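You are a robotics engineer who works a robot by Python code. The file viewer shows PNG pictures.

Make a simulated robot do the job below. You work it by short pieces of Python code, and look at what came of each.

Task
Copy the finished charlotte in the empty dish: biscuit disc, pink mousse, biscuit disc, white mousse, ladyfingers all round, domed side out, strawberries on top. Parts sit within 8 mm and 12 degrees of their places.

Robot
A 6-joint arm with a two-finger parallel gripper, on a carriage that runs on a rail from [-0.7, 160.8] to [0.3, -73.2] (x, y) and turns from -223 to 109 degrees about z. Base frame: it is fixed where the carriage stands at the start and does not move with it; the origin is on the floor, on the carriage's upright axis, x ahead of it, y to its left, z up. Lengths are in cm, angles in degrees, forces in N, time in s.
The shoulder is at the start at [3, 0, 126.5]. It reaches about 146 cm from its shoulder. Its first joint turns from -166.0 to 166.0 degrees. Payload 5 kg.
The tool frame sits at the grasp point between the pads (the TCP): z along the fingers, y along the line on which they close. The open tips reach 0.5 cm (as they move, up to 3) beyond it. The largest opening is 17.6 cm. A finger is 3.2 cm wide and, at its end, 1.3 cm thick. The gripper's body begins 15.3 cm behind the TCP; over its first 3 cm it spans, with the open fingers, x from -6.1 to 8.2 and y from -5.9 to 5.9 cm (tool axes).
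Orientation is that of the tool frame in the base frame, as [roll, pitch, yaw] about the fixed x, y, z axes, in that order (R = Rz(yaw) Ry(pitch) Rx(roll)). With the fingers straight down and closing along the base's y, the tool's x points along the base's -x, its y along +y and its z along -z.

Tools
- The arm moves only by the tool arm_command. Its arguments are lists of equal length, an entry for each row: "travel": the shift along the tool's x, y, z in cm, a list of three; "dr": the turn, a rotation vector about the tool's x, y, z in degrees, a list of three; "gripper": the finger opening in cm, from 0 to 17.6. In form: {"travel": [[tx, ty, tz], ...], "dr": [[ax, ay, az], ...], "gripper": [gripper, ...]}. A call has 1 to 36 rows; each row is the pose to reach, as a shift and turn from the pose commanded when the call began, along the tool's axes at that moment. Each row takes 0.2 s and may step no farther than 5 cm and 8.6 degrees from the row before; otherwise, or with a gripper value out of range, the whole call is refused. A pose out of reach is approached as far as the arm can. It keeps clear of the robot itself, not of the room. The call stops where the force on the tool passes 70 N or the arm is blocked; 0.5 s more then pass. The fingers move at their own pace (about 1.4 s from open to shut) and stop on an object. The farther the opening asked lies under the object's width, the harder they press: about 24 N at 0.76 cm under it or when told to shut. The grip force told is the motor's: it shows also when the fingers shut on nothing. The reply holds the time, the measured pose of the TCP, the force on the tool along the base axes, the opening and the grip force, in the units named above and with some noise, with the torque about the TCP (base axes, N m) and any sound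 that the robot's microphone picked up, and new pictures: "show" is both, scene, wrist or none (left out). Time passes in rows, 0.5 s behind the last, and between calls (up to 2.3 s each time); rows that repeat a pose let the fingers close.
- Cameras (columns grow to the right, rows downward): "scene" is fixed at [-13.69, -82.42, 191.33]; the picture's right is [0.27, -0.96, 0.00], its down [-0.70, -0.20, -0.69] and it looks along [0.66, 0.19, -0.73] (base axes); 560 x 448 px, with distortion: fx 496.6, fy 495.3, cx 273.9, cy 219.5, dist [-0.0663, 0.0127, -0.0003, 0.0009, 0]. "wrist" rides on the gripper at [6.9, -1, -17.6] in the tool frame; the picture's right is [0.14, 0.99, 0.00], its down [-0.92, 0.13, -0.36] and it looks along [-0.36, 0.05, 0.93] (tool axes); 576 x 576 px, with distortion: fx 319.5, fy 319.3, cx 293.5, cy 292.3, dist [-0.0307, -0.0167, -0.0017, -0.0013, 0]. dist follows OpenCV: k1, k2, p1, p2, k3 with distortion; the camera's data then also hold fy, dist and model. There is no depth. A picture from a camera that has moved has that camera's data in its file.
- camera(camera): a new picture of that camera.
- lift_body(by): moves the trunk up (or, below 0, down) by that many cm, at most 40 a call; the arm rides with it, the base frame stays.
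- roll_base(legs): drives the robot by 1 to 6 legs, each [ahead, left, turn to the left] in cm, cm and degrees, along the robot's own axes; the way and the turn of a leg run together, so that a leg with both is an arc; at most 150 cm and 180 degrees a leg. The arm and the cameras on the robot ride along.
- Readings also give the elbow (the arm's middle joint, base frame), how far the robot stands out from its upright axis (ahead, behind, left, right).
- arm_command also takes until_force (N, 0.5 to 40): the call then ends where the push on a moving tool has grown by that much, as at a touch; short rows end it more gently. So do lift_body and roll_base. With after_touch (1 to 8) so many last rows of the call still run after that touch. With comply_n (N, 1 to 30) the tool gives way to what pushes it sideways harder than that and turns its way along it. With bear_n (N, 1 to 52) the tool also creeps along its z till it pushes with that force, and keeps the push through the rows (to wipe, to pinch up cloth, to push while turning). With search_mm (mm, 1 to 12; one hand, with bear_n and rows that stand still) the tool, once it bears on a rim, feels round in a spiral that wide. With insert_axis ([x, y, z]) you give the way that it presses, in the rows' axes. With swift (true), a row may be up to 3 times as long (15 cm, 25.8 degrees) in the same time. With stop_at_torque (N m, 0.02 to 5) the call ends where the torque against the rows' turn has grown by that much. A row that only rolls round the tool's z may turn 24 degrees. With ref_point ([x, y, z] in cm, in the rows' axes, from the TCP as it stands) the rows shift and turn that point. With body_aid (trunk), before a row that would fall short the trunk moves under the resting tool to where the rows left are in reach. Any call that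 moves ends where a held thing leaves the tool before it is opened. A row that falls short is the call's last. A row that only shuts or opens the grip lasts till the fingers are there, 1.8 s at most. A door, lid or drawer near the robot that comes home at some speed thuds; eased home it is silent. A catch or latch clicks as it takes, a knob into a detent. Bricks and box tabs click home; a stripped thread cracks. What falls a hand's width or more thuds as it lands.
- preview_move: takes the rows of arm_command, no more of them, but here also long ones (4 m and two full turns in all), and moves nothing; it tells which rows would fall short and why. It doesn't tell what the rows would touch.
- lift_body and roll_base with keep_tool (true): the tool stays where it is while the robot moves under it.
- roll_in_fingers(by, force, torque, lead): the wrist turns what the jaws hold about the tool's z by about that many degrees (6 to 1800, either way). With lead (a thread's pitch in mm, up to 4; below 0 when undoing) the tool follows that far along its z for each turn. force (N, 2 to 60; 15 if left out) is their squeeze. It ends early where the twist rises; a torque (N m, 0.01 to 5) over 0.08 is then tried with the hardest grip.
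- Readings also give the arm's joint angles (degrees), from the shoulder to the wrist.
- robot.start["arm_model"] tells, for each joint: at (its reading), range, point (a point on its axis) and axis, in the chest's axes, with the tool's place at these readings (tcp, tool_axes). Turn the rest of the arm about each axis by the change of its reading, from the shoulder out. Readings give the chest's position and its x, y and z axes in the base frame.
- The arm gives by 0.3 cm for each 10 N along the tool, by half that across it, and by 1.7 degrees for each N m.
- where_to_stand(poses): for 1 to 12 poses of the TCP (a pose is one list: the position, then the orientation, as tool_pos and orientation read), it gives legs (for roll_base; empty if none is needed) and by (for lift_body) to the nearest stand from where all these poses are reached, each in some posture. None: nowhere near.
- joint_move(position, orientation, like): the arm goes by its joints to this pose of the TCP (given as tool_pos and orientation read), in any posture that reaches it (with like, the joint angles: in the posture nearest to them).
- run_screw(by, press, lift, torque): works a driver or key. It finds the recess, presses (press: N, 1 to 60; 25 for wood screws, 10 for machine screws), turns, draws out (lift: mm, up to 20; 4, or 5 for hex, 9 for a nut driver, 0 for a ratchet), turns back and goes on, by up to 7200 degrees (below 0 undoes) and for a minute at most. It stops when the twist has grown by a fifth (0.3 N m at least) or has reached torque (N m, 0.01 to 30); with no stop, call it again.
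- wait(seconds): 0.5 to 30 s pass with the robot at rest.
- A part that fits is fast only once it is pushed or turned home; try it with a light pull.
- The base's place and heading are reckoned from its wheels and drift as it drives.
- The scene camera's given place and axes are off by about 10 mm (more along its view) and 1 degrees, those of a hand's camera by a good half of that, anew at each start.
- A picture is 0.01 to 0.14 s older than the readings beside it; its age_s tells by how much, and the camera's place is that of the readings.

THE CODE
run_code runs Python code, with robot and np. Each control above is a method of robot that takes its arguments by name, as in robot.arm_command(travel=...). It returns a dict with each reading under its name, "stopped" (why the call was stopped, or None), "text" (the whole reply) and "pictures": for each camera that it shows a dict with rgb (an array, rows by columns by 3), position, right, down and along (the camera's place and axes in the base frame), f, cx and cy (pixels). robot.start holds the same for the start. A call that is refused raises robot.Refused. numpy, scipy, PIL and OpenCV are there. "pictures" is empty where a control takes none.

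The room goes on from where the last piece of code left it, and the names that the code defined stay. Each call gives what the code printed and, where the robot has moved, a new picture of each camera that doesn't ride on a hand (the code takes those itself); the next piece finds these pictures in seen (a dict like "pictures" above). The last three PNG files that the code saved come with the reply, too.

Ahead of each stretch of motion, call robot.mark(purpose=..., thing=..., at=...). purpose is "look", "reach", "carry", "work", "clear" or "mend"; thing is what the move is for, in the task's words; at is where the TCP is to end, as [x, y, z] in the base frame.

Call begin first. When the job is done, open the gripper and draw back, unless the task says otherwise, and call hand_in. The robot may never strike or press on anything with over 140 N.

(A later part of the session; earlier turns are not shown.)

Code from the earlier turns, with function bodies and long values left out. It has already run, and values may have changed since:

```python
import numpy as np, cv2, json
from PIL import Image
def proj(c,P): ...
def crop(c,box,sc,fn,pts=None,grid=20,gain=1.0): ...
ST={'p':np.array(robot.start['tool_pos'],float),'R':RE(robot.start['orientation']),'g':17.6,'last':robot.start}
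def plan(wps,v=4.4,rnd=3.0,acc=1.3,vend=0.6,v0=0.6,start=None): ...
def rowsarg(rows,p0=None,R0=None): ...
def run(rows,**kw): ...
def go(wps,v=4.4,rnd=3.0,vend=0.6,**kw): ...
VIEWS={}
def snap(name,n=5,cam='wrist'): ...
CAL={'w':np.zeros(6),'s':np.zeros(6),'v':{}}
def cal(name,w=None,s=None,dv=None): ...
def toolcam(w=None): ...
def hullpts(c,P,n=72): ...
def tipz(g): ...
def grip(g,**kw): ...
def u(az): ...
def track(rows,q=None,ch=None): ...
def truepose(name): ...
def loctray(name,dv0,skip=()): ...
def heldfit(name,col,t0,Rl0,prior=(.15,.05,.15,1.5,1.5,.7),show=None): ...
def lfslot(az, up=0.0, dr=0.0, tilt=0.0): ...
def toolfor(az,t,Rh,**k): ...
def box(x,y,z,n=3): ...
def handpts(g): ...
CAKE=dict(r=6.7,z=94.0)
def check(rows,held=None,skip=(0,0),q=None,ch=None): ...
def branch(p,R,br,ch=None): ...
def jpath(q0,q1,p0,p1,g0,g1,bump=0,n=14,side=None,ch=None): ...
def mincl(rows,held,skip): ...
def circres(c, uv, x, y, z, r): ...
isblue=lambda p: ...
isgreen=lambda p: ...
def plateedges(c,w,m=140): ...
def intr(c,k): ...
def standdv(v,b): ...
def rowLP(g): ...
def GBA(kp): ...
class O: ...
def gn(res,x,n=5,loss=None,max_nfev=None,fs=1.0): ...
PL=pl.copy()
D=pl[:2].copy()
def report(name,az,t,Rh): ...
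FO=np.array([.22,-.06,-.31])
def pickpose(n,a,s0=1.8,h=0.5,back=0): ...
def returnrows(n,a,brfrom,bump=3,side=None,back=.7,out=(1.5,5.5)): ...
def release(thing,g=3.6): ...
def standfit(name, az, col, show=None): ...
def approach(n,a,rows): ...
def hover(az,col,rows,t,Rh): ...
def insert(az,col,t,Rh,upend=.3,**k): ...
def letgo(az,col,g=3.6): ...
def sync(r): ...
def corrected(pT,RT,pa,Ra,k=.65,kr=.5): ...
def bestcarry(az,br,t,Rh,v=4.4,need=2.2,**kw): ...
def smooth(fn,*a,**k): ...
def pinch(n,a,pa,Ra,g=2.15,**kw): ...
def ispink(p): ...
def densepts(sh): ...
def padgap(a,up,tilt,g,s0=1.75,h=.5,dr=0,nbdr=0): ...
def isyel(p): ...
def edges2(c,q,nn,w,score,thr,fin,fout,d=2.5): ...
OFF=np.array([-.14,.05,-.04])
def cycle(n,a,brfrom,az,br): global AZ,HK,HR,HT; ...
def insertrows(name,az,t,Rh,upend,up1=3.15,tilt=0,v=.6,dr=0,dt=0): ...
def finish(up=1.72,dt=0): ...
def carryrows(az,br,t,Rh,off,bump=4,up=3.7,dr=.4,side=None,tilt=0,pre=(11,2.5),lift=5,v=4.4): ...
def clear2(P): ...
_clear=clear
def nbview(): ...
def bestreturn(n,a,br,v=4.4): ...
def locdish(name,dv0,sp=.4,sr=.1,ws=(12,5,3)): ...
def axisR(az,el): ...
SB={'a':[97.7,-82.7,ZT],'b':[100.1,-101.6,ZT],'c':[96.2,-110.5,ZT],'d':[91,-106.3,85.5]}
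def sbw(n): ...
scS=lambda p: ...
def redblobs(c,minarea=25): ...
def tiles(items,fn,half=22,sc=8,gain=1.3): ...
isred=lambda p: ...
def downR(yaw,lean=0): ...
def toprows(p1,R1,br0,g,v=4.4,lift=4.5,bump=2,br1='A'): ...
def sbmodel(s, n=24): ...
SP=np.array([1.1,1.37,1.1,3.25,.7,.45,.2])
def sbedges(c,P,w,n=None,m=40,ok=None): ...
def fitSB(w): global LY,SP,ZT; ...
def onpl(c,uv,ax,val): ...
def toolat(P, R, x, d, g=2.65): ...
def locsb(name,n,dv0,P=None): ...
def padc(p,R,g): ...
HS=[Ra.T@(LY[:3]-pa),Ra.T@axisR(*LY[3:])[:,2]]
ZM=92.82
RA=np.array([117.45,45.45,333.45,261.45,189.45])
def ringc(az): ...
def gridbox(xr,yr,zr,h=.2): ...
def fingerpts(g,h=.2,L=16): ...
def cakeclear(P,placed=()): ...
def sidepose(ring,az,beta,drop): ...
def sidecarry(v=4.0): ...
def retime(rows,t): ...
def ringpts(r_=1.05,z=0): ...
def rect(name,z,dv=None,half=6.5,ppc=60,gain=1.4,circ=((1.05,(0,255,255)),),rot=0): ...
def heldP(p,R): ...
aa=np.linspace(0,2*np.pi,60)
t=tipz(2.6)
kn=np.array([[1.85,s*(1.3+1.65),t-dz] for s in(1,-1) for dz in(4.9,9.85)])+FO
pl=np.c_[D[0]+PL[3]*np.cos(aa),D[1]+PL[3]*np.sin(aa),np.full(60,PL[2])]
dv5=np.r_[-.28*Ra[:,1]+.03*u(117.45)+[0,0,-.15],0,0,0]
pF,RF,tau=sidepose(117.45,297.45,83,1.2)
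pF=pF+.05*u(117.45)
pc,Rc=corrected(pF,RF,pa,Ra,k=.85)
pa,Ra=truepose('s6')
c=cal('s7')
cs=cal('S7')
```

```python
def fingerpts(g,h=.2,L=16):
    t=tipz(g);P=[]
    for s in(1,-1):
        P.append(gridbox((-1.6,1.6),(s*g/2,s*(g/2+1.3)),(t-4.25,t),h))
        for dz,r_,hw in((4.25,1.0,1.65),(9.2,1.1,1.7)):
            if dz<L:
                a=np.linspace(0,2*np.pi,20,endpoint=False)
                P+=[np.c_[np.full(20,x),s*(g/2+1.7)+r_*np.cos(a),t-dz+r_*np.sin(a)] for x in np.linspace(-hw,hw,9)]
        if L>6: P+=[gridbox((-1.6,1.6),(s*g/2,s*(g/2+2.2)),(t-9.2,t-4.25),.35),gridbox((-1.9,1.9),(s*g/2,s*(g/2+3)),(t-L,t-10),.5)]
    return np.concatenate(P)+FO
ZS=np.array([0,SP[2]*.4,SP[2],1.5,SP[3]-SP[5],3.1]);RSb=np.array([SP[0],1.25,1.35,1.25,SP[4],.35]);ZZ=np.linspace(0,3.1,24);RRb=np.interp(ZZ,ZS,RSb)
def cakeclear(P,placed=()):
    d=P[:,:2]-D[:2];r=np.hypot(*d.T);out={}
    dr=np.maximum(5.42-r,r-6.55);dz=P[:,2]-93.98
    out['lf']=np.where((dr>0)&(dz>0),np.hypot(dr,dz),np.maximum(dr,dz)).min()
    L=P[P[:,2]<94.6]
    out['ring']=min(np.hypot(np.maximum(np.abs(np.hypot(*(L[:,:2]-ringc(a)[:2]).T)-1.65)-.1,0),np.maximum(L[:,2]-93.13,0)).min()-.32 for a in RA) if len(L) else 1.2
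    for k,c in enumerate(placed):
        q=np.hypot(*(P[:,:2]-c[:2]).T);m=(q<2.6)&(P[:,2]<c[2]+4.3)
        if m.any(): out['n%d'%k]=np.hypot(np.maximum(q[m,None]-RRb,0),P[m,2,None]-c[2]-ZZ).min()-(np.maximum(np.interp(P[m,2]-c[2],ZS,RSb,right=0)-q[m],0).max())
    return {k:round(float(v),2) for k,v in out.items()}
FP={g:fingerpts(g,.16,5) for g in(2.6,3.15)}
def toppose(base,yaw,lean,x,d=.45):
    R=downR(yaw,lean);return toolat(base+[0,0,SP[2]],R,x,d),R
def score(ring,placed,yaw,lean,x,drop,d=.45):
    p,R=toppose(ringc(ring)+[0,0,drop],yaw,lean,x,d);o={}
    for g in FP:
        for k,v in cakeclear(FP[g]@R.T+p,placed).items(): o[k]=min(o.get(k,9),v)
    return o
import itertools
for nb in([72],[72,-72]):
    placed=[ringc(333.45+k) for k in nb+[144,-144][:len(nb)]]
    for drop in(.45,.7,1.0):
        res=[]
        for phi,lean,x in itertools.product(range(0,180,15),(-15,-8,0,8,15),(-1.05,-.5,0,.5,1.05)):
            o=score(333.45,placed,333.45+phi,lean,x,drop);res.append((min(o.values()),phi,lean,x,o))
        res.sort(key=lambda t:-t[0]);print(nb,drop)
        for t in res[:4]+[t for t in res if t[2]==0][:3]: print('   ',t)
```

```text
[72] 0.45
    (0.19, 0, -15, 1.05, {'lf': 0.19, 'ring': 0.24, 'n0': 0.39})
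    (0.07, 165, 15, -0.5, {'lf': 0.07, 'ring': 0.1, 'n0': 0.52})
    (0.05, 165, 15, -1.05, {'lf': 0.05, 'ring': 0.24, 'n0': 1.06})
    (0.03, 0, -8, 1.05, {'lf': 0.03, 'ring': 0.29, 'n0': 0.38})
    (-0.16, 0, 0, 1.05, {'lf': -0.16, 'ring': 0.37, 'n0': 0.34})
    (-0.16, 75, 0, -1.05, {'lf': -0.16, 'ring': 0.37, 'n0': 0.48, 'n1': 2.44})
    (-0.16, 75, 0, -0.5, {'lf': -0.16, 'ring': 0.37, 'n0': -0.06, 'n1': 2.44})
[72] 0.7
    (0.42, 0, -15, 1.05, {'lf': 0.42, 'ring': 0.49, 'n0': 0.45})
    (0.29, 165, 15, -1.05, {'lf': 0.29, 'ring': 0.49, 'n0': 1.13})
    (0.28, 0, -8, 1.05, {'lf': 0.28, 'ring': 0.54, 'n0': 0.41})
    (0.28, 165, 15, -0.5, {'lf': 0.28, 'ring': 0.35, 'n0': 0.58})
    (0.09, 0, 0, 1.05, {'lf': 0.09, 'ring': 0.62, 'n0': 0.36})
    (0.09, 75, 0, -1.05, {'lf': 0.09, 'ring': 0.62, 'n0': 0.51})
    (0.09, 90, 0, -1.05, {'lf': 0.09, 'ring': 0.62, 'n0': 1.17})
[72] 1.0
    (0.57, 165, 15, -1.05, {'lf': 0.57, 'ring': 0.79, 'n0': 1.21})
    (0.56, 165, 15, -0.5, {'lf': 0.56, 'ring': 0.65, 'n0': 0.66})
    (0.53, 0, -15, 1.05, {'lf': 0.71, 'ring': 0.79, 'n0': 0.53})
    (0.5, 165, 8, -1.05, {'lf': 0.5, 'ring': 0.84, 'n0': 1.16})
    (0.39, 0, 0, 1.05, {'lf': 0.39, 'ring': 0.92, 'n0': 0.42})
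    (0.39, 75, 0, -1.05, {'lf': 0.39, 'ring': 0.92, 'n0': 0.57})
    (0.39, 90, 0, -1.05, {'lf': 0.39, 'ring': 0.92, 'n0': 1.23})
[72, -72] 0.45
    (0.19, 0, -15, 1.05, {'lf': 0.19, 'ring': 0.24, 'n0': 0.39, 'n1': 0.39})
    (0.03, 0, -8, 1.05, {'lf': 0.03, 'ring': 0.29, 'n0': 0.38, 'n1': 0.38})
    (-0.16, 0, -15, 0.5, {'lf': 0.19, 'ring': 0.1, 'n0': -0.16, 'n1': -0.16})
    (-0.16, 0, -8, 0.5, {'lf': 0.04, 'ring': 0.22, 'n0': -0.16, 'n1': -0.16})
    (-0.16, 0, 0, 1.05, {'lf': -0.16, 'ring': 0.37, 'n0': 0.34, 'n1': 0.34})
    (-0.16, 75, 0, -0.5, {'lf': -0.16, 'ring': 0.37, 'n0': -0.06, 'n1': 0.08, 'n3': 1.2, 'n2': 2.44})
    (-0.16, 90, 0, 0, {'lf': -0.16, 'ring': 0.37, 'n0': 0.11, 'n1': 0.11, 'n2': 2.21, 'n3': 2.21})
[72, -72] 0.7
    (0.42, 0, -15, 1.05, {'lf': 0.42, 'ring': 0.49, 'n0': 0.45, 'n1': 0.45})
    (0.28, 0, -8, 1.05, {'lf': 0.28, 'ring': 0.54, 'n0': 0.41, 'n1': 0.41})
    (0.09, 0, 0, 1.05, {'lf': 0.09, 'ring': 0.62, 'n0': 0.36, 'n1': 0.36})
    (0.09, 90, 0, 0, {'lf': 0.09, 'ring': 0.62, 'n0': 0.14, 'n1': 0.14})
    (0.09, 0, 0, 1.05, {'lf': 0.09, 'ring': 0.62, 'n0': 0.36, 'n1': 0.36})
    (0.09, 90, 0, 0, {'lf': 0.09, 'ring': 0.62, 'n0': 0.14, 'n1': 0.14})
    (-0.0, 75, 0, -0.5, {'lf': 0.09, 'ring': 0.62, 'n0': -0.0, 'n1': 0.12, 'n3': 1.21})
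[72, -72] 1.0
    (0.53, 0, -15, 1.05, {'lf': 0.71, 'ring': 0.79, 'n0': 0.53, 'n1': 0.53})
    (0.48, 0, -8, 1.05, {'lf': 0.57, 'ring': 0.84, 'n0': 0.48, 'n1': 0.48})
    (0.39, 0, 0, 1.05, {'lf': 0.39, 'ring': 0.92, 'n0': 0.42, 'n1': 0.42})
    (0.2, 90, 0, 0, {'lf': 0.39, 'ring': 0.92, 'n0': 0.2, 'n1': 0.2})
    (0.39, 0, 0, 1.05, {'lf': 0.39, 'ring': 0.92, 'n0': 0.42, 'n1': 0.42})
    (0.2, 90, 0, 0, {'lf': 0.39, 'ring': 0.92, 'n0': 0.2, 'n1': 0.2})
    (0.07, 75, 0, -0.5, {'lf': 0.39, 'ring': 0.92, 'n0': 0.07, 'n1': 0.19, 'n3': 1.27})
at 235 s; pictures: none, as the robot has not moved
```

```python
def qs(p,R): 
    q=branch(p,R,'A');return np.round(q).astype(int).tolist()
for ring in(45.45,333.45,261.45,189.45):
    for side_ in(0,180):
        yaw=(ring+side_+180)%360-180
        if abs(yaw)>110: continue
        for L in(0,8,15):
            s=-1 if side_==0 else 1
            p,R=toppose(ringc(ring)+[0,0,.7],yaw,s*L,-s*1.0);print(ring,round(yaw),s*L,qs(p,R),qs(p+[0,0,5],R)[3:],'|',[(n,qs(*toppose(SB[n],yaw,s*L,-s*1.0))[3:]) for n in 'abcd'])
```

```text
45.45 45 0 [-11, 51, 112, 0, 18, -34] [0, 21, -34] | [('a', [0, 39, -51]), ('b', [0, 49, -62]), ('c', [0, 47, -67]), ('d', [0, 38, -66])]
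45.45 45 -8 [-9, 50, 117, 35, 8, -71] [24, 12, -60] | [('a', [12, 31, -64]), ('b', [11, 42, -72]), ('c', [11, 42, -78]), ('d', [14, 33, -80])]
45.45 45 -15 [-6, 49, 121, 104, 10, -143] [80, 10, -118] | [('a', [29, 26, -81]), ('b', [22, 38, -84]), ('c', [23, 39, -90]), ('d', [28, 32, -95])]
333.45 -27 0 [-7, 51, 111, 0, 18, 33] [0, 21, 33] | [('a', [0, 40, 20]), ('b', [0, 50, 10]), ('c', [0, 48, 4]), ('d', [0, 39, 5])]
333.45 -27 -8 [-9, 50, 117, -34, 8, 69] [-23, 12, 58] | [('a', [-6, 27, 27]), ('b', [-2, 35, 12]), ('c', [-1, 33, 5]), ('d', [-2, 25, 7])]
333.45 -27 -15 [-11, 49, 121, -106, 10, 143] [-81, 9, 118] | [('a', [-21, 16, 41]), ('b', [-7, 22, 17]), ('c', [-3, 20, 8]), ('d', [-7, 13, 13])]
261.45 -99 0 [-5, 49, 118, 0, 13, 104] [0, 17, 104] | [('a', [0, 39, 91]), ('b', [0, 48, 81]), ('c', [0, 47, 76]), ('d', [0, 38, 77])]
261.45 -99 -8 [-9, 50, 116, -25, 18, 132] [-21, 22, 128] | [('a', [-12, 40, 104]), ('b', [-11, 47, 91]), ('c', [-11, 44, 86]), ('d', [-14, 36, 91])]
261.45 -99 -15 [-13, 51, 114, -35, 25, 145] [-31, 28, 140] | [('a', [-22, 43, 114]), ('b', [-21, 47, 100]), ('c', [-22, 43, 97]), ('d', [-26, 36, 103])]
261.45 81 0 [-6, 49, 118, 0, 13, -76] [0, 17, -76] | [('a', [0, 38, -88]), ('b', [0, 48, -99]), ('c', [0, 46, -104]), ('d', [0, 38, -103])]
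261.45 81 8 [-10, 50, 116, -25, 18, -48] [-21, 22, -52] | [('a', [-12, 40, -76]), ('b', [-11, 47, -88]), ('c', [-11, 44, -93]), ('d', [-14, 36, -89])]
261.45 81 15 [-13, 51, 114, -35, 25, -35] [-31, 28, -40] | [('a', [-22, 43, -66]), ('b', [-21, 47, -79]), ('c', [-22, 43, -83]), ('d', [-26, 36, -76])]
189.45 9 0 [-9, 49, 122, 0, 10, -1] [0, 14, -1] | [('a', [0, 38, -16]), ('b', [0, 47, -26]), ('c', [0, 45, -32]), ('d', [0, 37, -31])]
189.45 9 8 [-9, 50, 115, 0, 23, 0] [0, 27, 0] | [('a', [-3, 52, -13]), ('b', [-4, 62, -23]), ('c', [-5, 59, -28]), ('d', [-5, 49, -26])]
189.45 9 15 [-9, 52, 109, 0, 34, 0] [0, 37, 0] | [('a', [-4, 65, -12]), ('b', [-6, 78, -22]), ('c', [-8, 73, -26]), ('d', [-8, 61, -23])]
at 235 s; pictures: none, as the robot has not moved
```

```python
CAKE['z']=96.2
PLACED=[ringc(117.45)]
JOB={'a':dict(ring=45.45,yaw=45.45,pyaw=5,lean=-8,x=1.0,drop=.8),'c':dict(ring=333.45,yaw=-26.55,pyaw=-26.55,lean=-8,x=1.0,drop=.8),
     'b':dict(ring=261.45,yaw=81.45,pyaw=81.45,lean=15,x=-1.0,drop=.65),'d':dict(ring=189.45,yaw=9.45,pyaw=9.45,lean=15,x=-1.0,drop=.65)}
SLAB=np.array([(87.4,-110.3),(94.1,-111.0),(96.4,-80.3),(89.8,-79.8)])
def slabclear(P):
    P=P[P[:,2]<87]
    if not len(P): return 9
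    d=np.array([-cv2.pointPolygonTest(SLAB.astype(np.float32),(float(x),float(y)),True) for x,y in P[:,:2]]);dz=P[:,2]-85.45
    return round(float(np.where((d>0)&(dz>0),np.hypot(d,dz),np.maximum(d,dz)).min()),2)
def picktop(n): j=JOB[n];return toppose(SB[n],j['pyaw'],j['lean'],j['x'])
for n in JOB:
    p,R=picktop(n);P=fingerpts(4.0,.3,5)@R.T+p;print(n,p.round(2),'slab',slabclear(P),'low',(P[:,2].min()-SB[n][2]).round(2),qs(p,R))
def toberry(n,first,v=4.0,bump=2.5,g=4.0):
    p1,R1=picktop(n);p1=p1-OFF+[0,0,2.3];pm=p1+[0,0,2.5];p0=first[-1][0];R0=ST['R']
    W=first+jpath(branch(p0,R0,'A'),branch(pm,R1,'A'),p0,pm,first[-1][2],g,bump);W[-1]=(pm,R1,g);W.append((p1,R1,g))
    rows=plan(W,rnd=2.0,vend=.4,v=v);Q=check(rows,None,skip=(2,0));tx=robot.preview_move(**rowsarg(rows))['text'];print(tx,'min q5',np.abs(Q[:,4]).min().round(1));assert tx.startswith('every row');return rows
first=[(ST['p']+[0,0,3.6]-1.5*ST['R'][:,2],ST['R'],3.7)]
rows=toberry('a',first)
for (p,R,g),q in zip(rows,track(rows)):
    P=handpts(g)@R.T+p;print(p.round(1),q.round(),{k:round(float(v),1) for k,v in _clear(P).items() if v<6},cakeclear(fingerpts(g,.3)@R.T+p,PLACED))
```

```text
a [ 98.85 -82.59  87.33] slab 0.68 low 0.42 [7, 67, 79, 4, 26, -15]
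c [  97.19 -110.89   87.33] slab 1.27 low 0.42 [22, 71, 68, -1, 33, 5]
b [ 100.66 -101.84   87.32] slab 2.44 low 0.36 [12, 75, 59, -21, 47, -79]
d [  90.69 -106.13   88.74] slab 0.36 low 0.36 [19, 74, 59, -8, 61, -23]
rows 20 margin 19.5 dqmax [1. 2. 1. 3. 5. 2.] end [  7.  66.  79.   4.  27. -15.] {'cake': (-0.4, 5), 'table': (2.2, 19), 'straw': (-2.5, 19)}
every row is in reach min q5 27.2
[ 70.5 -61.   96.6] [12. 79. 82. 50. 95. 15.] {'cake': -1.5, 'straw': 5.0} {'lf': 1.32, 'ring': 1.2, 'n0': 0.57}
[ 71.1 -61.9  98.9] [13. 77. 82. 50. 95. 15.] {'cake': 0.7} {'lf': 3.5, 'ring': 1.2}
[ 72.5 -63.   99.3] [13. 75. 82. 47. 93. 14.] {'cake': 0.7} {'lf': 3.77, 'ring': 1.2}
[ 73.9 -64.1  99.3] [13. 73. 81. 45. 89. 13.] {'cake': 0.3} {'lf': 3.54, 'ring': 1.2}
[ 75.4 -65.2  99.3] [12. 71. 81. 42. 85. 11.] {'cake': -0.0} {'lf': 2.97, 'ring': 1.2}
[ 76.9 -66.3  99.3] [12. 69. 80. 40. 82.  9.] {'cake': -0.4} {'lf': 2.21, 'ring': 1.2}
[ 78.4 -67.4  99.2] [12. 68. 80. 37. 78.  8.] {'cake': 0.7} {'lf': 2.51, 'ring': 1.2}
[ 80.  -68.6  99.1] [11. 66. 80. 35. 74.  6.] {'cake': 2.0} {'lf': 4.02, 'ring': 1.2}
[ 81.7 -69.8  98.9] [10. 65. 79. 32. 70.  4.] {'cake': 4.0} {'lf': 5.3, 'ring': 1.2}
[ 83.4 -71.1  98.6] [10. 64. 79. 29. 66.  2.] {} {'lf': 7.04, 'ring': 1.2}
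[ 85.1 -72.4  98.2] [ 9. 63. 79. 26. 62.  0.] {} {'lf': 9.13, 'ring': 13.07}
[ 86.9 -73.7  97.7] [ 9. 63. 79. 23. 58. -2.] {} {'lf': 10.99, 'ring': 14.67}
[ 88.7 -75.   97.1] [ 8. 62. 80. 20. 53. -3.] {'straw': 5.1} {'lf': 12.92, 'ring': 15.52}
[ 90.6 -76.4  96.3] [ 8. 62. 80. 17. 49. -6.] {'straw': 4.0} {'lf': 15.03, 'ring': 16.62}
[ 92.5 -77.8  95.5] [ 7. 62. 80. 14. 44. -8.] {'straw': 3.2} {'lf': 17.34, 'ring': 18.63}
[ 94.4 -79.3  94.5] [  7.  62.  80.  11.  39. -10.] {'straw': 2.5} {'lf': 19.55, 'ring': 21.05}
[ 96.4 -80.7  93.5] [  7.  63.  80.   8.  35. -12.] {'table': 5.9, 'straw': 1.6} {'lf': 21.49, 'ring': 23.0}
[ 98.3 -82.1  92.5] [  7.  64.  80.   5.  30. -14.] {'table': 5.0, 'straw': 0.7} {'lf': 23.23, 'ring': 24.68}
[ 99.  -82.6  90.7] [  7.  65.  80.   4.  28. -15.] {'table': 3.2, 'straw': -1.1} {'lf': 23.44, 'ring': 25.45}
[ 99.  -82.6  89.7] [  7.  66.  79.   4.  27. -15.] {'table': 2.2, 'straw': -2.1} {'lf': 23.31, 'ring': 25.46}
at 235 s; pictures: scene
```

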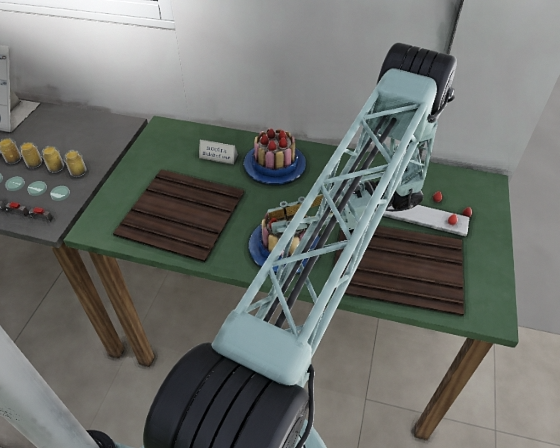

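```python
robot.mark(purpose='clear',thing='strawberry',at=rows[1][0].tolist())
def seelook(n,name='sa',dv0=(-.05,-.03,0)):
    snap(name);e=locsb(name,n,np.array(dv0));c=cal(name);pa,Ra=truepose(name);print('true-cmd',(pa-ST['p']).round(2))
    crop(c,(220,200,380,340),7,'a.png',gain=1.6,grid=10,pts=hullpts(c,sbw(n),30)[0]);return pa,Ra
robot.mark(purpose='reach',thing='strawberry',at=(picktop('a')[0]-OFF).tolist())
r=run(rows)
pa,Ra=seelook('a')
snap('S8',12,'scene');cs=cal('S8')
crop(cs,(245,195,325,275),12,'b.png',gain=1.3,grid=10)
```

```text
t 239.1 pos [99.06, -82.63, 89.54] ori [179.6, 8.0, -174.6] F [0.1, -0.5, -0.5] M [0.05, -0.05, 0.0] grip 3.87 0.3 q [7.0, 65.8, 0.0, 79.0, 4.5, 27.4, -16.0] chest [0.31, -72.24, 135.92]  
  >> joints allow a turn about the tool's z of: [180.0, -150.0]
   err [ 0.07  0.01 -0.13] [0.39 0.04 0.46]
berry sa [-0.13  0.06  0.01 -0.06] 57 0.35
true-cmd [ 0.    0.15 -0.03]
at 239 s; pictures: scene, a.png, b.png
```

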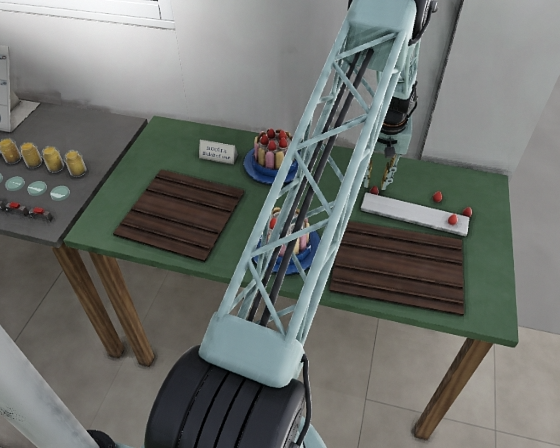

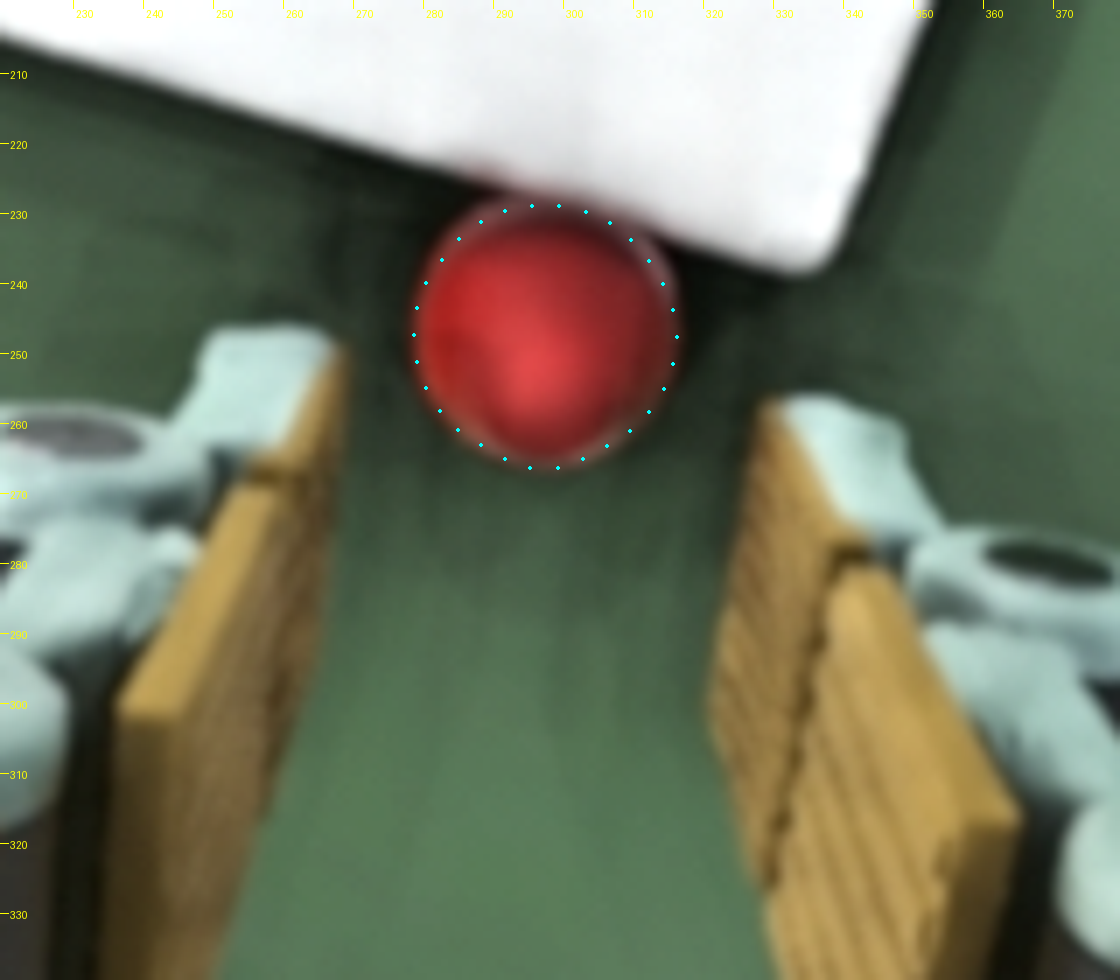

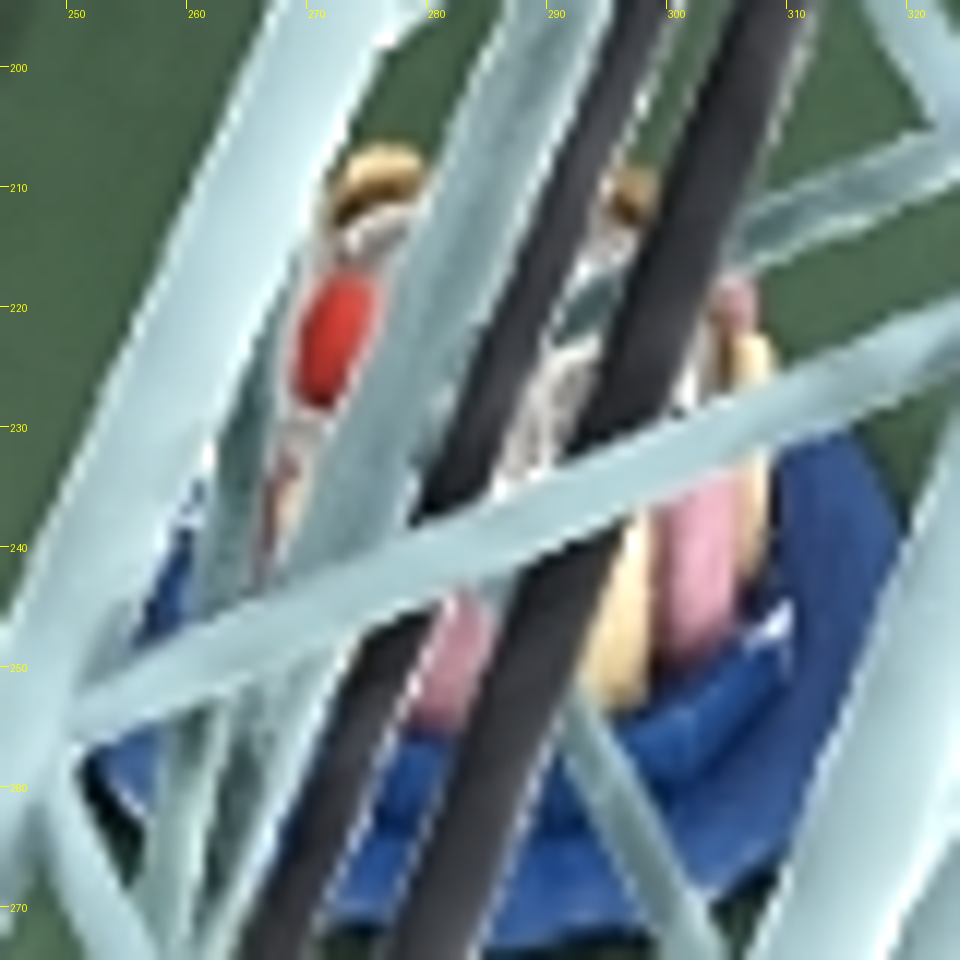

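```python
def takeberry(n,pa,Ra,dz=.07):
    global HS
    pT,RT=picktop(n);pT=pT+[0,0,dz];pc,Rc=corrected(pT,RT,pa,Ra,k=.75)
    robot.mark(purpose='reach',thing='strawberry',at=pc.tolist())
    r=go([(pc,Rc,3.8)],v=1.1,vend=.3,until_force=3);assert not r['stopped']
    snap('sb');locsb('sb',n,CAL['v']['sa']);pa,Ra=truepose('sb');eq=Ra.T@(SB[n]+[0,0,SP[2]]-pa)-FO;print('eq in fingers',eq.round(2))
    assert abs(eq[0])<1.25 and abs(eq[1])<.25
    HS=[Ra.T@(SB[n]-pa),Ra.T@np.array([0,0,1.])];HS[0][1]=FO[1]
    r=grip(2.3);snap('sc');tc=dict(toolcam());tc['rgb']=VIEWS['sc']['rgb']
    crop(tc,(230,210,370,340),7,'a.png',gain=1.8,grid=10,pts=hullpts(tc,heldP(np.zeros(3),np.eye(3)),30)[0])
takeberry('a',pa,Ra)
```

```text
t 240.5 pos [98.94, -82.47, 87.54] ori [179.7, 8.1, -174.8] F [0.0, 0.0, 1.0] M [0.0, -0.02, 0.04] grip 3.87 0.0 q [7.0, 67.3, 0.0, 78.8, 4.6, 26.1, -16.0] chest [0.27, -72.23, 135.92]  
  >> joints allow a turn about the tool's z of: [180.0, -150.0]
   err [0.06 0.24 0.11] [ 0.52 -0.06  0.39]
berry sb [-0.08  0.03 -0.01  0.35] 43 0.33
eq in fingers [ 1.13 -0.13  2.45]
t 241.2 pos [98.93, -82.5, 87.54] ori [-179.8, 8.3, -174.7] F [0.1, 0.2, 0.1] M [-0.01, -0.01, 0.03] grip 2.55 4.9 q [6.8, 67.2, 0.0, 79.0, 3.5, 25.7, -15.1] chest [0.29, -72.23, 135.92]  
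  >> mean force: [0.07, -0.28, 0.21]
  >> joints allow a turn about the tool's z of: [180.0, -150.0]
   err [0.05 0.21 0.11] [ 0.05 -0.31  0.42]
at 241 s; pictures: scene, a.png
```

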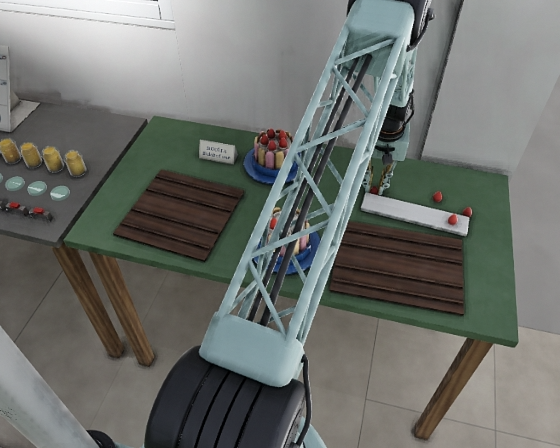

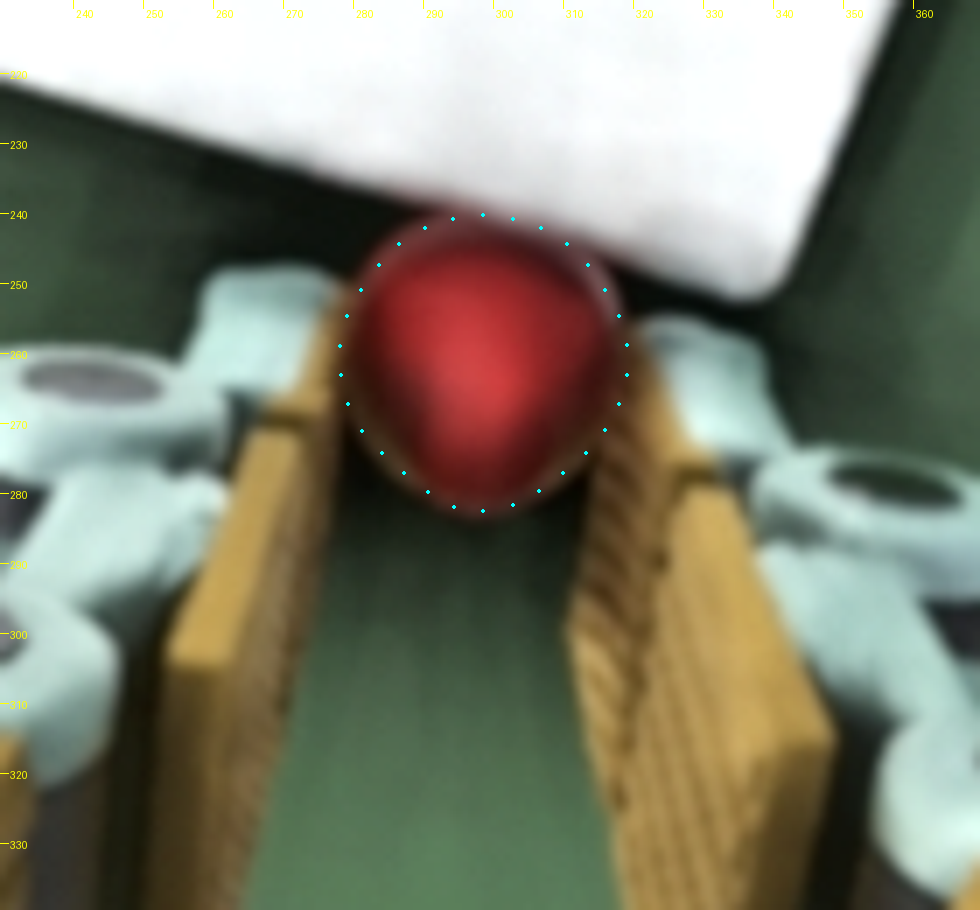

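```python
def placetop(n,drop=None):
    j=JOB[n];R=downR(j['yaw'],j['lean']);return ringc(j['ring'])+[0,0,j['drop'] if drop is None else drop]-R@HS[0],R
def carryberry(n,v=4.2,bump=4.0,hov=3.0,lift=4.5):
    p1,R1=placetop(n);p1=p1-OFF+[0,0,hov];pm=p1+[0,0,1.2];p0=ST['p']+[0,0,lift];R0=ST['R'];g=ST['g']
    W=[(p0,R0,g)]+jpath(branch(p0,R0,'A'),branch(pm,R1,'A'),p0,pm,g,g,bump);W[-1]=(pm,R1,g);W.append((p1,R1,g))
    rows=plan(W,rnd=2.5,vend=.4,v=v);Q=check(rows,None,skip=(3,0));tx=robot.preview_move(**rowsarg(rows))['text'];print(tx,'min q5',np.abs(Q[:,4]).min().round(1));assert tx.startswith('every row')
    m=min(min(cakeclear(np.r_[fingerpts(2.6,.4)@R.T+p,heldP(p,R)],PLACED).items(),key=lambda t:t[1] if t[0]!='ring' else 9)[1] for p,R,g in rows);print('least clearance',m);assert m>1.0
    return rows
def lookring(n,name='sd'):
    snap(name);locdish(name,np.array([-.05,0,0,0,0,0.]),ws=(6,4));c=cal(name);pa,Ra=truepose(name);print('true-cmd',(pa-ST['p']).round(2))
    m=proj(c,np.r_[D[:2],ZM][None])[0].astype(int)
    pl=np.c_[D[0]+PL[3]*np.cos(aa),D[1]+PL[3]*np.sin(aa),np.full(60,PL[2])]
    crop(c,(m[0]-130,m[1]-130,m[0]+130,m[1]+130),4.5,'a.png',gain=1.4,grid=20,pts=np.r_[proj(c,ringpts(1.0,0)),hullpts(c,heldP(pa,Ra),30)[0],proj(c,pl),np.concatenate([hullpts(c,sbmodel(SP)+q,20)[0] for q in PLACED])])
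    Image.fromarray(rect(name,ZM,rot=JOB[n]['yaw']+180,ppc=70)).save('b.png');return pa,Ra
rows=carryberry('a')
robot.mark(purpose='carry',thing='strawberry',at=(placetop('a')[0]-OFF).tolist())
r=run(rows);pa,Ra=lookring('a')
```

```text
rows 13 margin 30.1 dqmax [2. 3. 5. 2. 2. 5.] end [ -9.  47. 117.  27.  11. -63.] {'cake': (0.7, 12), 'straw': (3.4, 3)}
every row is in reach min q5 10.8
least clearance 1.2
t 244.5 pos [73.68, -58.77, 99.98] ori [179.9, 8.2, -134.5] F [0.5, -0.4, -0.1] M [0.04, 0.02, 0.01] grip 2.55 5.6 q [-8.4, 47.1, 0.0, 117.0, 28.3, 10.7, -64.6] chest [0.32, -72.23, 135.92]  
  >> joints allow a turn about the tool's z of: [240.0, -110.0]
   err [-0.   -0.08 -0.02] [ 0.21 -0.07  0.06]
dish sd [-0.11 -0.13 -0.07  0.    0.    0.  ] 105 0.12
true-cmd [-0.11  0.03 -0.02]
at 244 s; pictures: scene, a.png, b.png
```

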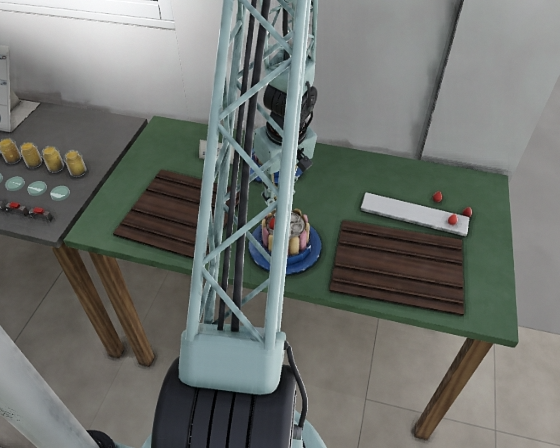

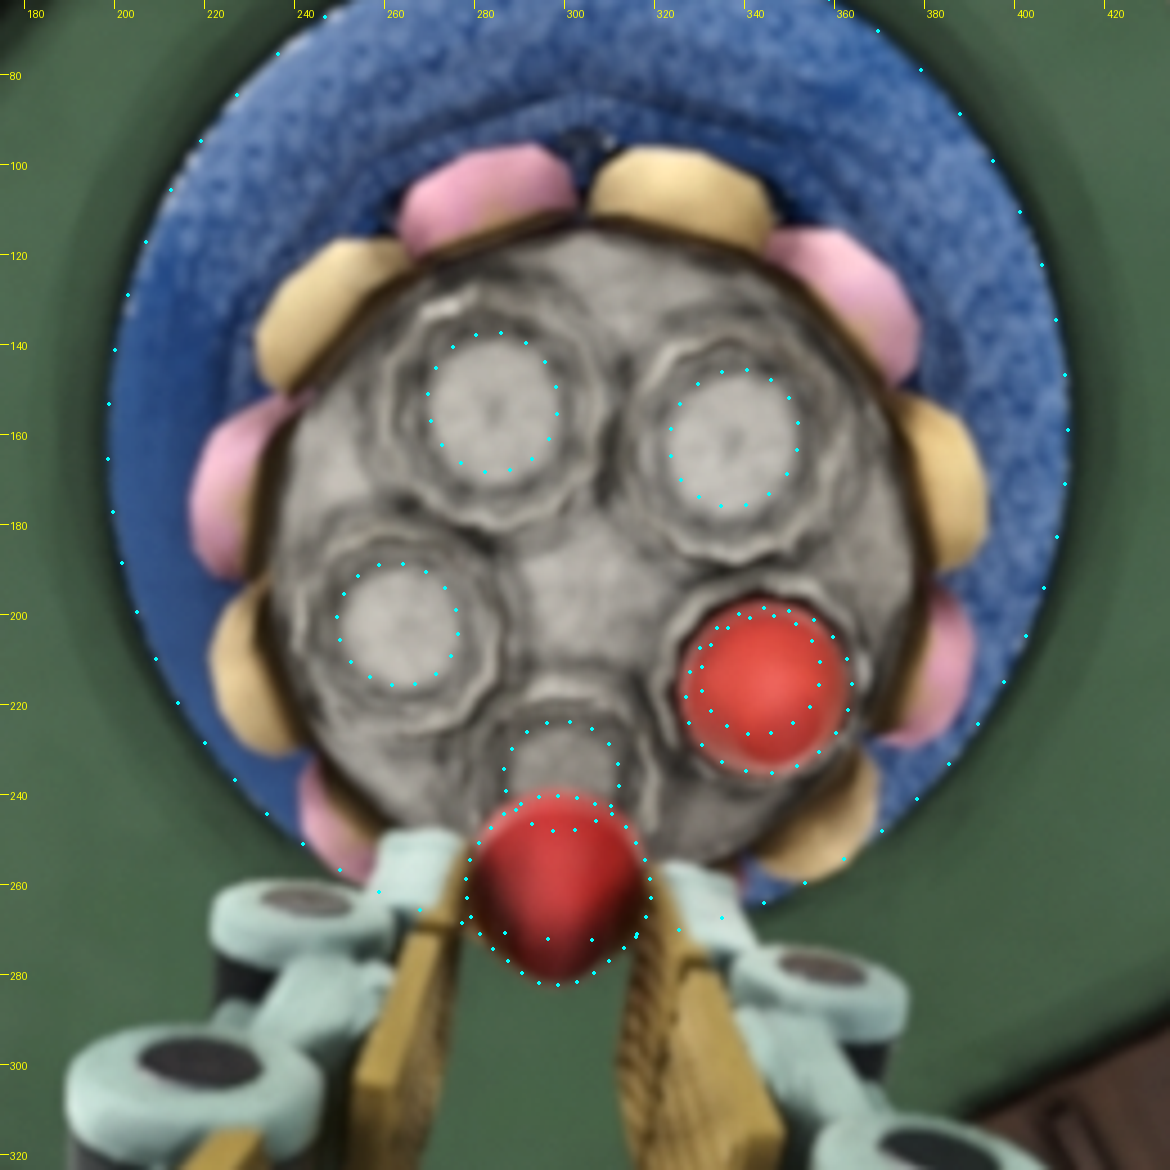

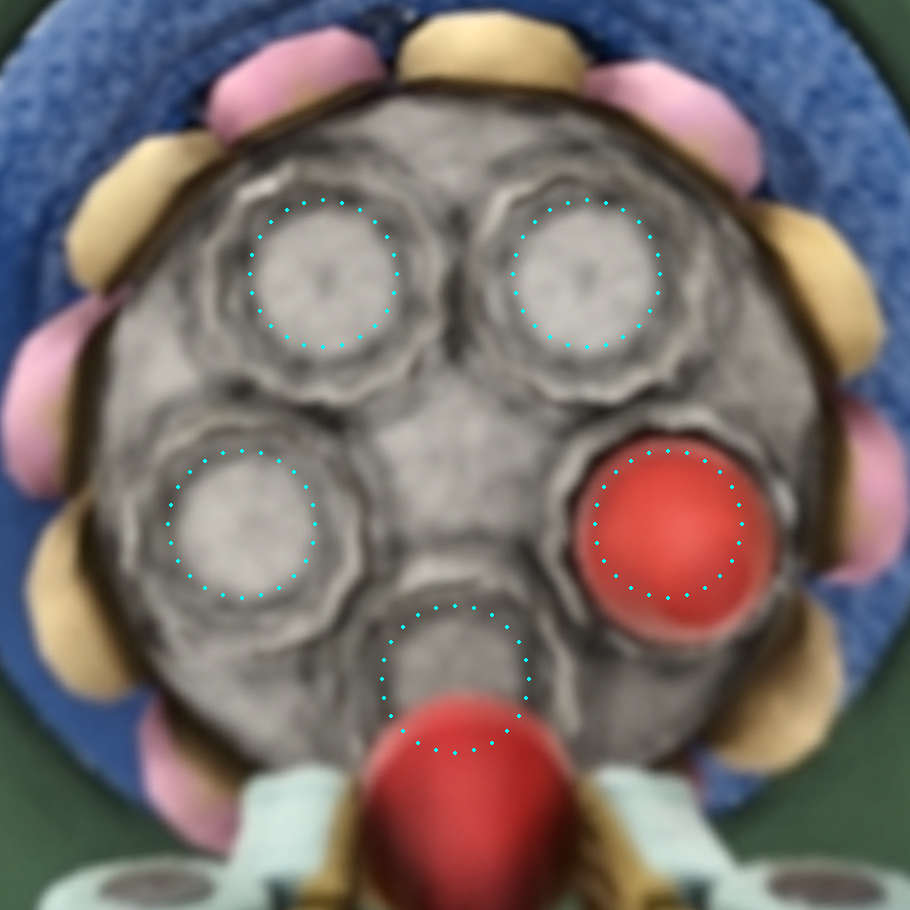

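```python
def lowerberry(n,pa,Ra):
    pT,RT=placetop(n);print(cakeclear(fingerpts(3.15,.16,5)@RT.T+pT,PLACED));pc,Rc=corrected(pT,RT,pa,Ra,k=.75)
    robot.mark(purpose='carry',thing='strawberry',at=pc.tolist())
    r=go([(pc,Rc,ST['g'])],v=1.2,vend=.25,until_force=2.5)
    snap('se');locdish('se',CAL['v']['sd'],ws=(4,));pa,Ra=truepose('se');off=pa+Ra@HS[0]-ringc(JOB[n]['ring']);print('base - seat',off.round(2),'tilt',np.degrees(np.arccos((Ra@HS[1])[2])).round(1))
    return off,r
def dropberry(n,g=3.2):
    robot.mark(purpose='clear',thing='strawberry',at=ST['p'].tolist());r=grip(g)
    snap('sf');locdish('sf',CAL['v']['se'],ws=(4,));c=cal('sf');PLACED.append(ringc(JOB[n]['ring']));m=proj(c,np.r_[D[:2],ZM][None])[0].astype(int)
    crop(c,(m[0]-115,m[1]-115,m[0]+115,m[1]+115),5,'a.png',gain=1.4,grid=20,pts=np.concatenate([hullpts(c,sbmodel(SP)+q,20)[0] for q in PLACED]))
off,r=lowerberry('a',pa,Ra)
if np.hypot(*off[:2])<.22 and off[2]<1.15: dropberry('a')
```

```text
{'lf': 0.38, 'ring': 0.67, 'n0': 0.52}
t 246.2 pos [73.61, -58.63, 96.91] ori [179.9, 8.2, -134.5] F [-1.1, -0.2, -0.7] M [0.02, -0.05, -0.03] grip 2.55 4.7 q [-8.4, 49.6, 0.0, 116.8, 35.4, 8.8, -71.8] chest [0.27, -72.23, 135.92]  
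  >> joints allow a turn about the tool's z of: [250.0, -100.0]
   err [-0.05  0.04 -0.07] [ 0.36 -0.04  0.11]
dish se [-0.04 -0.07 -0.03  0.    0.    0.  ] 95 0.12
base - seat [-0.02  0.01  0.85] tilt 0.1
t 246.7 pos [73.64, -58.63, 96.89] ori [179.9, 8.2, -134.5] F [0.5, 0.9, 0.2] M [0.04, 0.04, 0.0] grip 3.27 0.1 q [-8.4, 49.7, 0.0, 116.8, 35.5, 8.7, -71.9] chest [0.3, -72.23, 135.92]  
  >> mean force: [-0.18, 0.4, 0.21]
  >> joints allow a turn about the tool's z of: [250.0, -100.0]
   err [-0.02  0.04 -0.09] [ 0.36 -0.04  0.11]
dish sf [-0.05 -0.09 -0.02  0.    0.    0.  ] 95 0.14
at 247 s; pictures: scene, a.png
```

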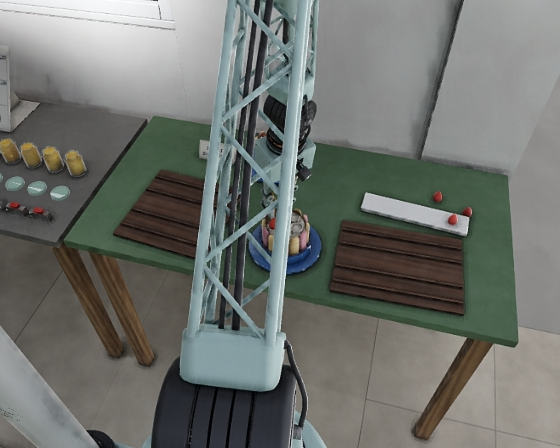

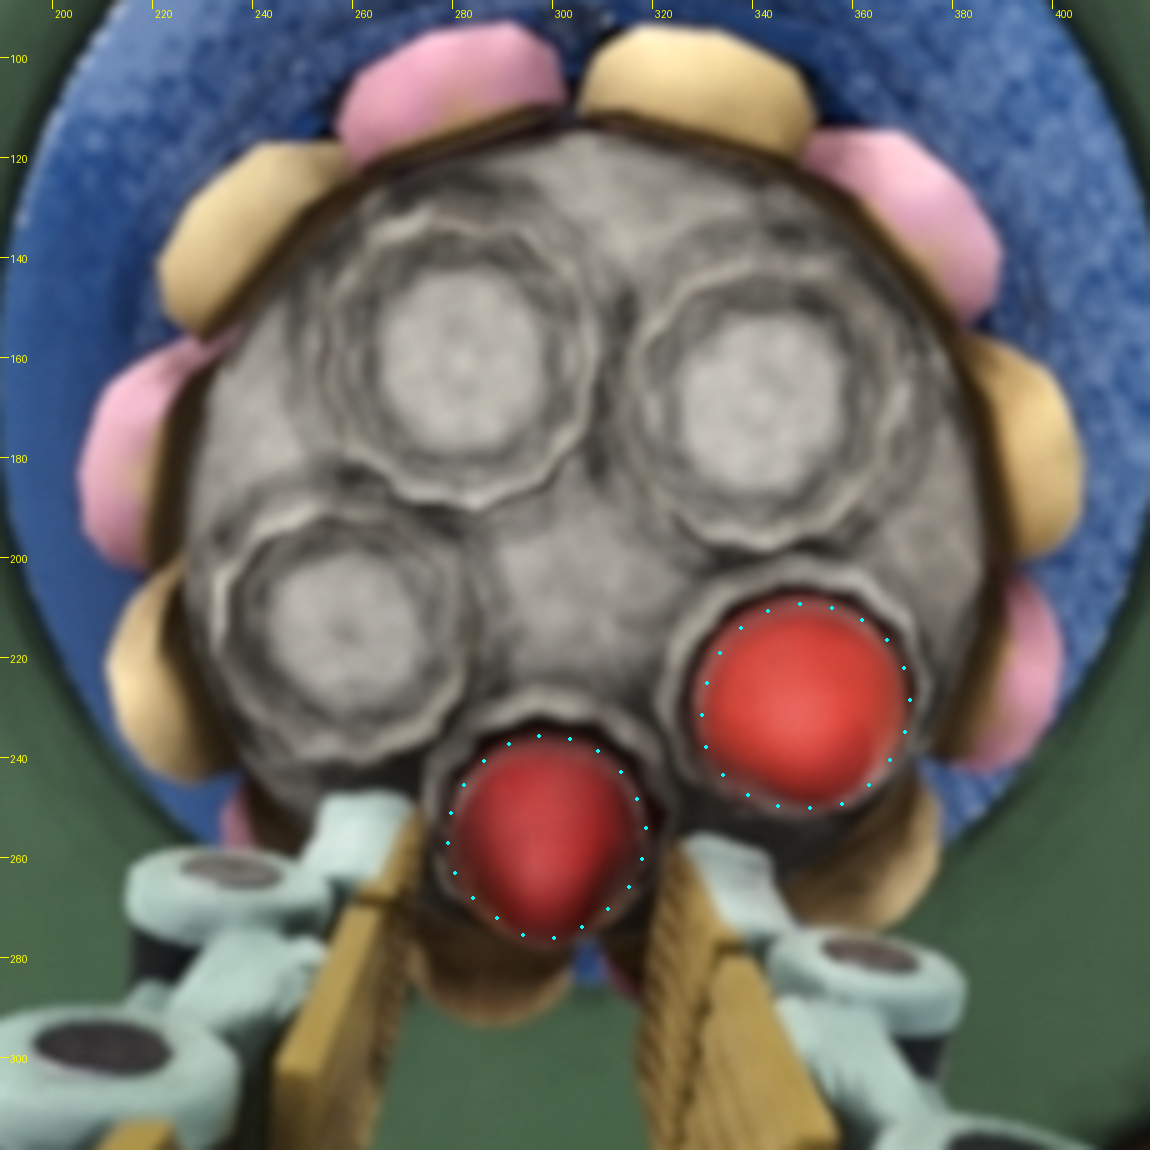

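```python
LEFT=['c','b','d']
def otherclear(rows,n,held=False):
    m=(9,)
    for i,(p,R,g) in enumerate(rows):
        P=np.r_[fingerpts(g,.4),handpts(g)[-200:]]@R.T+p
        if held: P=np.r_[P,heldP(p,R)]
        for k in LEFT:
            if k!=n:
                d=np.linalg.norm(P[:,None]-sbw(k)[None,::3],axis=2).min()
                if d<m[0]: m=(round(d,1),k,i)
    return m
def nextberry(n,bump=3.0):
    first=[(ST['p']+[0,0,4.2],ST['R'],ST['g']+.3)]
    rows=toberry(n,first,v=4.3,bump=bump)
    print([min(v for k,v in cakeclear(fingerpts(g,.3)@R.T+p,PLACED).items() if k!='ring') for p,R,g in rows[:7]],otherclear(rows,n));return rows
rows=nextberry('c');assert otherclear(rows,'c')[0]>1.5
robot.mark(purpose='clear',thing='strawberry',at=rows[1][0].tolist())
robot.mark(purpose='reach',thing='strawberry',at=(picktop('c')[0]-OFF).tolist())
r=run(rows);pa,Ra=seelook('c')
```

```text
rows 18 margin 30.1 dqmax [3. 2. 5. 5. 2. 5.] end [22. 69. 69. -1. 34.  5.] {'cake': (1.8, 2), 'table': (2.2, 17), 'straw': (-2.5, 17)}
every row is in reach min q5 9.4
[0.71, 3.88, 4.33, 4.4, 4.59, 6.77, 10.08] (np.float64(3.5), 'd', 13)
t 251.0 pos [97.49, -110.84, 89.47] ori [179.8, 7.8, 153.5] F [0.5, 0.6, 0.7] M [-0.03, 0.05, 0.03] grip 3.93 0.1 q [22.3, 69.6, 0.0, 68.4, -0.7, 34.2, 4.9] chest [0.29, -72.23, 135.92]  
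  >> joints allow a turn about the tool's z of: [160.0, -170.0]
   err [ 0.16  0.1  -0.2 ] [0.27 0.09 0.08]
berry sa [ 0.05 -0.02 -0.01  0.42] 60 0.35
true-cmd [ 0.21  0.15 -0.15]
at 251 s; pictures: scene, a.png
```

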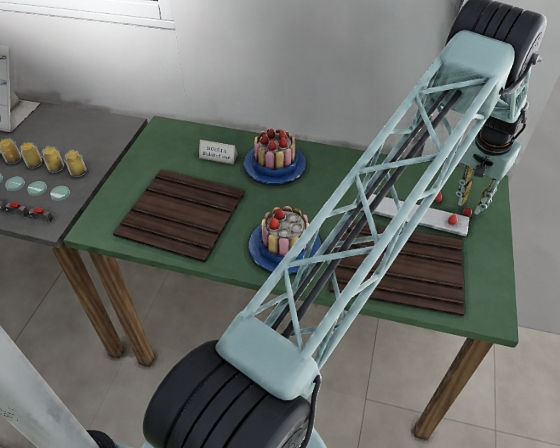

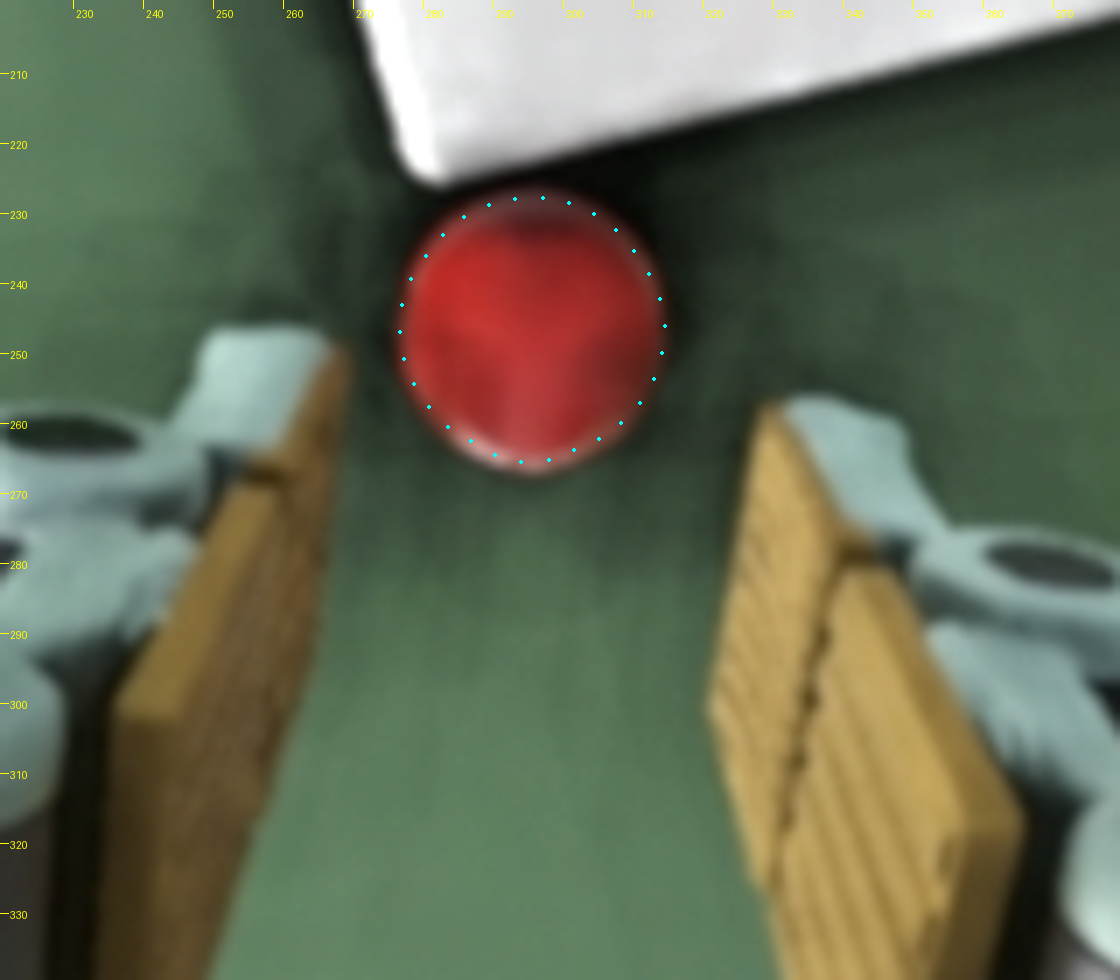

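```python
takeberry('c',pa,Ra)
```

```text
t 252.4 pos [97.25, -110.91, 87.41] ori [179.8, 7.9, 153.6] F [0.1, 0.1, -0.1] M [0.01, -0.03, 0.02] grip 3.93 0.1 q [22.4, 70.9, 0.0, 68.2, -0.7, 33.1, 4.8] chest [0.28, -72.23, 135.92]  
  >> joints allow a turn about the tool's z of: [160.0, -170.0]
   err [ 0.18  0.1  -0.11] [0.32 0.09 0.17]
berry sb [-0.03  0.01 -0.03  0.46] 60 0.36
eq in fingers [ 1.03 -0.08  2.49]
t 252.9 pos [97.27, -110.9, 87.37] ori [179.8, 7.9, 153.6] F [-0.3, 0.3, 0.2] M [-0.03, -0.02, 0.02] grip 2.6 5.2 q [22.4, 70.9, 0.0, 68.1, -0.7, 33.1, 4.8] chest [0.29, -72.23, 135.92]  
  >> mean force: [-0.11, -0.24, -0.03]
  >> joints allow a turn about the tool's z of: [160.0, -170.0]
   err [ 0.2   0.11 -0.15] [0.32 0.09 0.17]
at 253 s; pictures: scene, a.png
```

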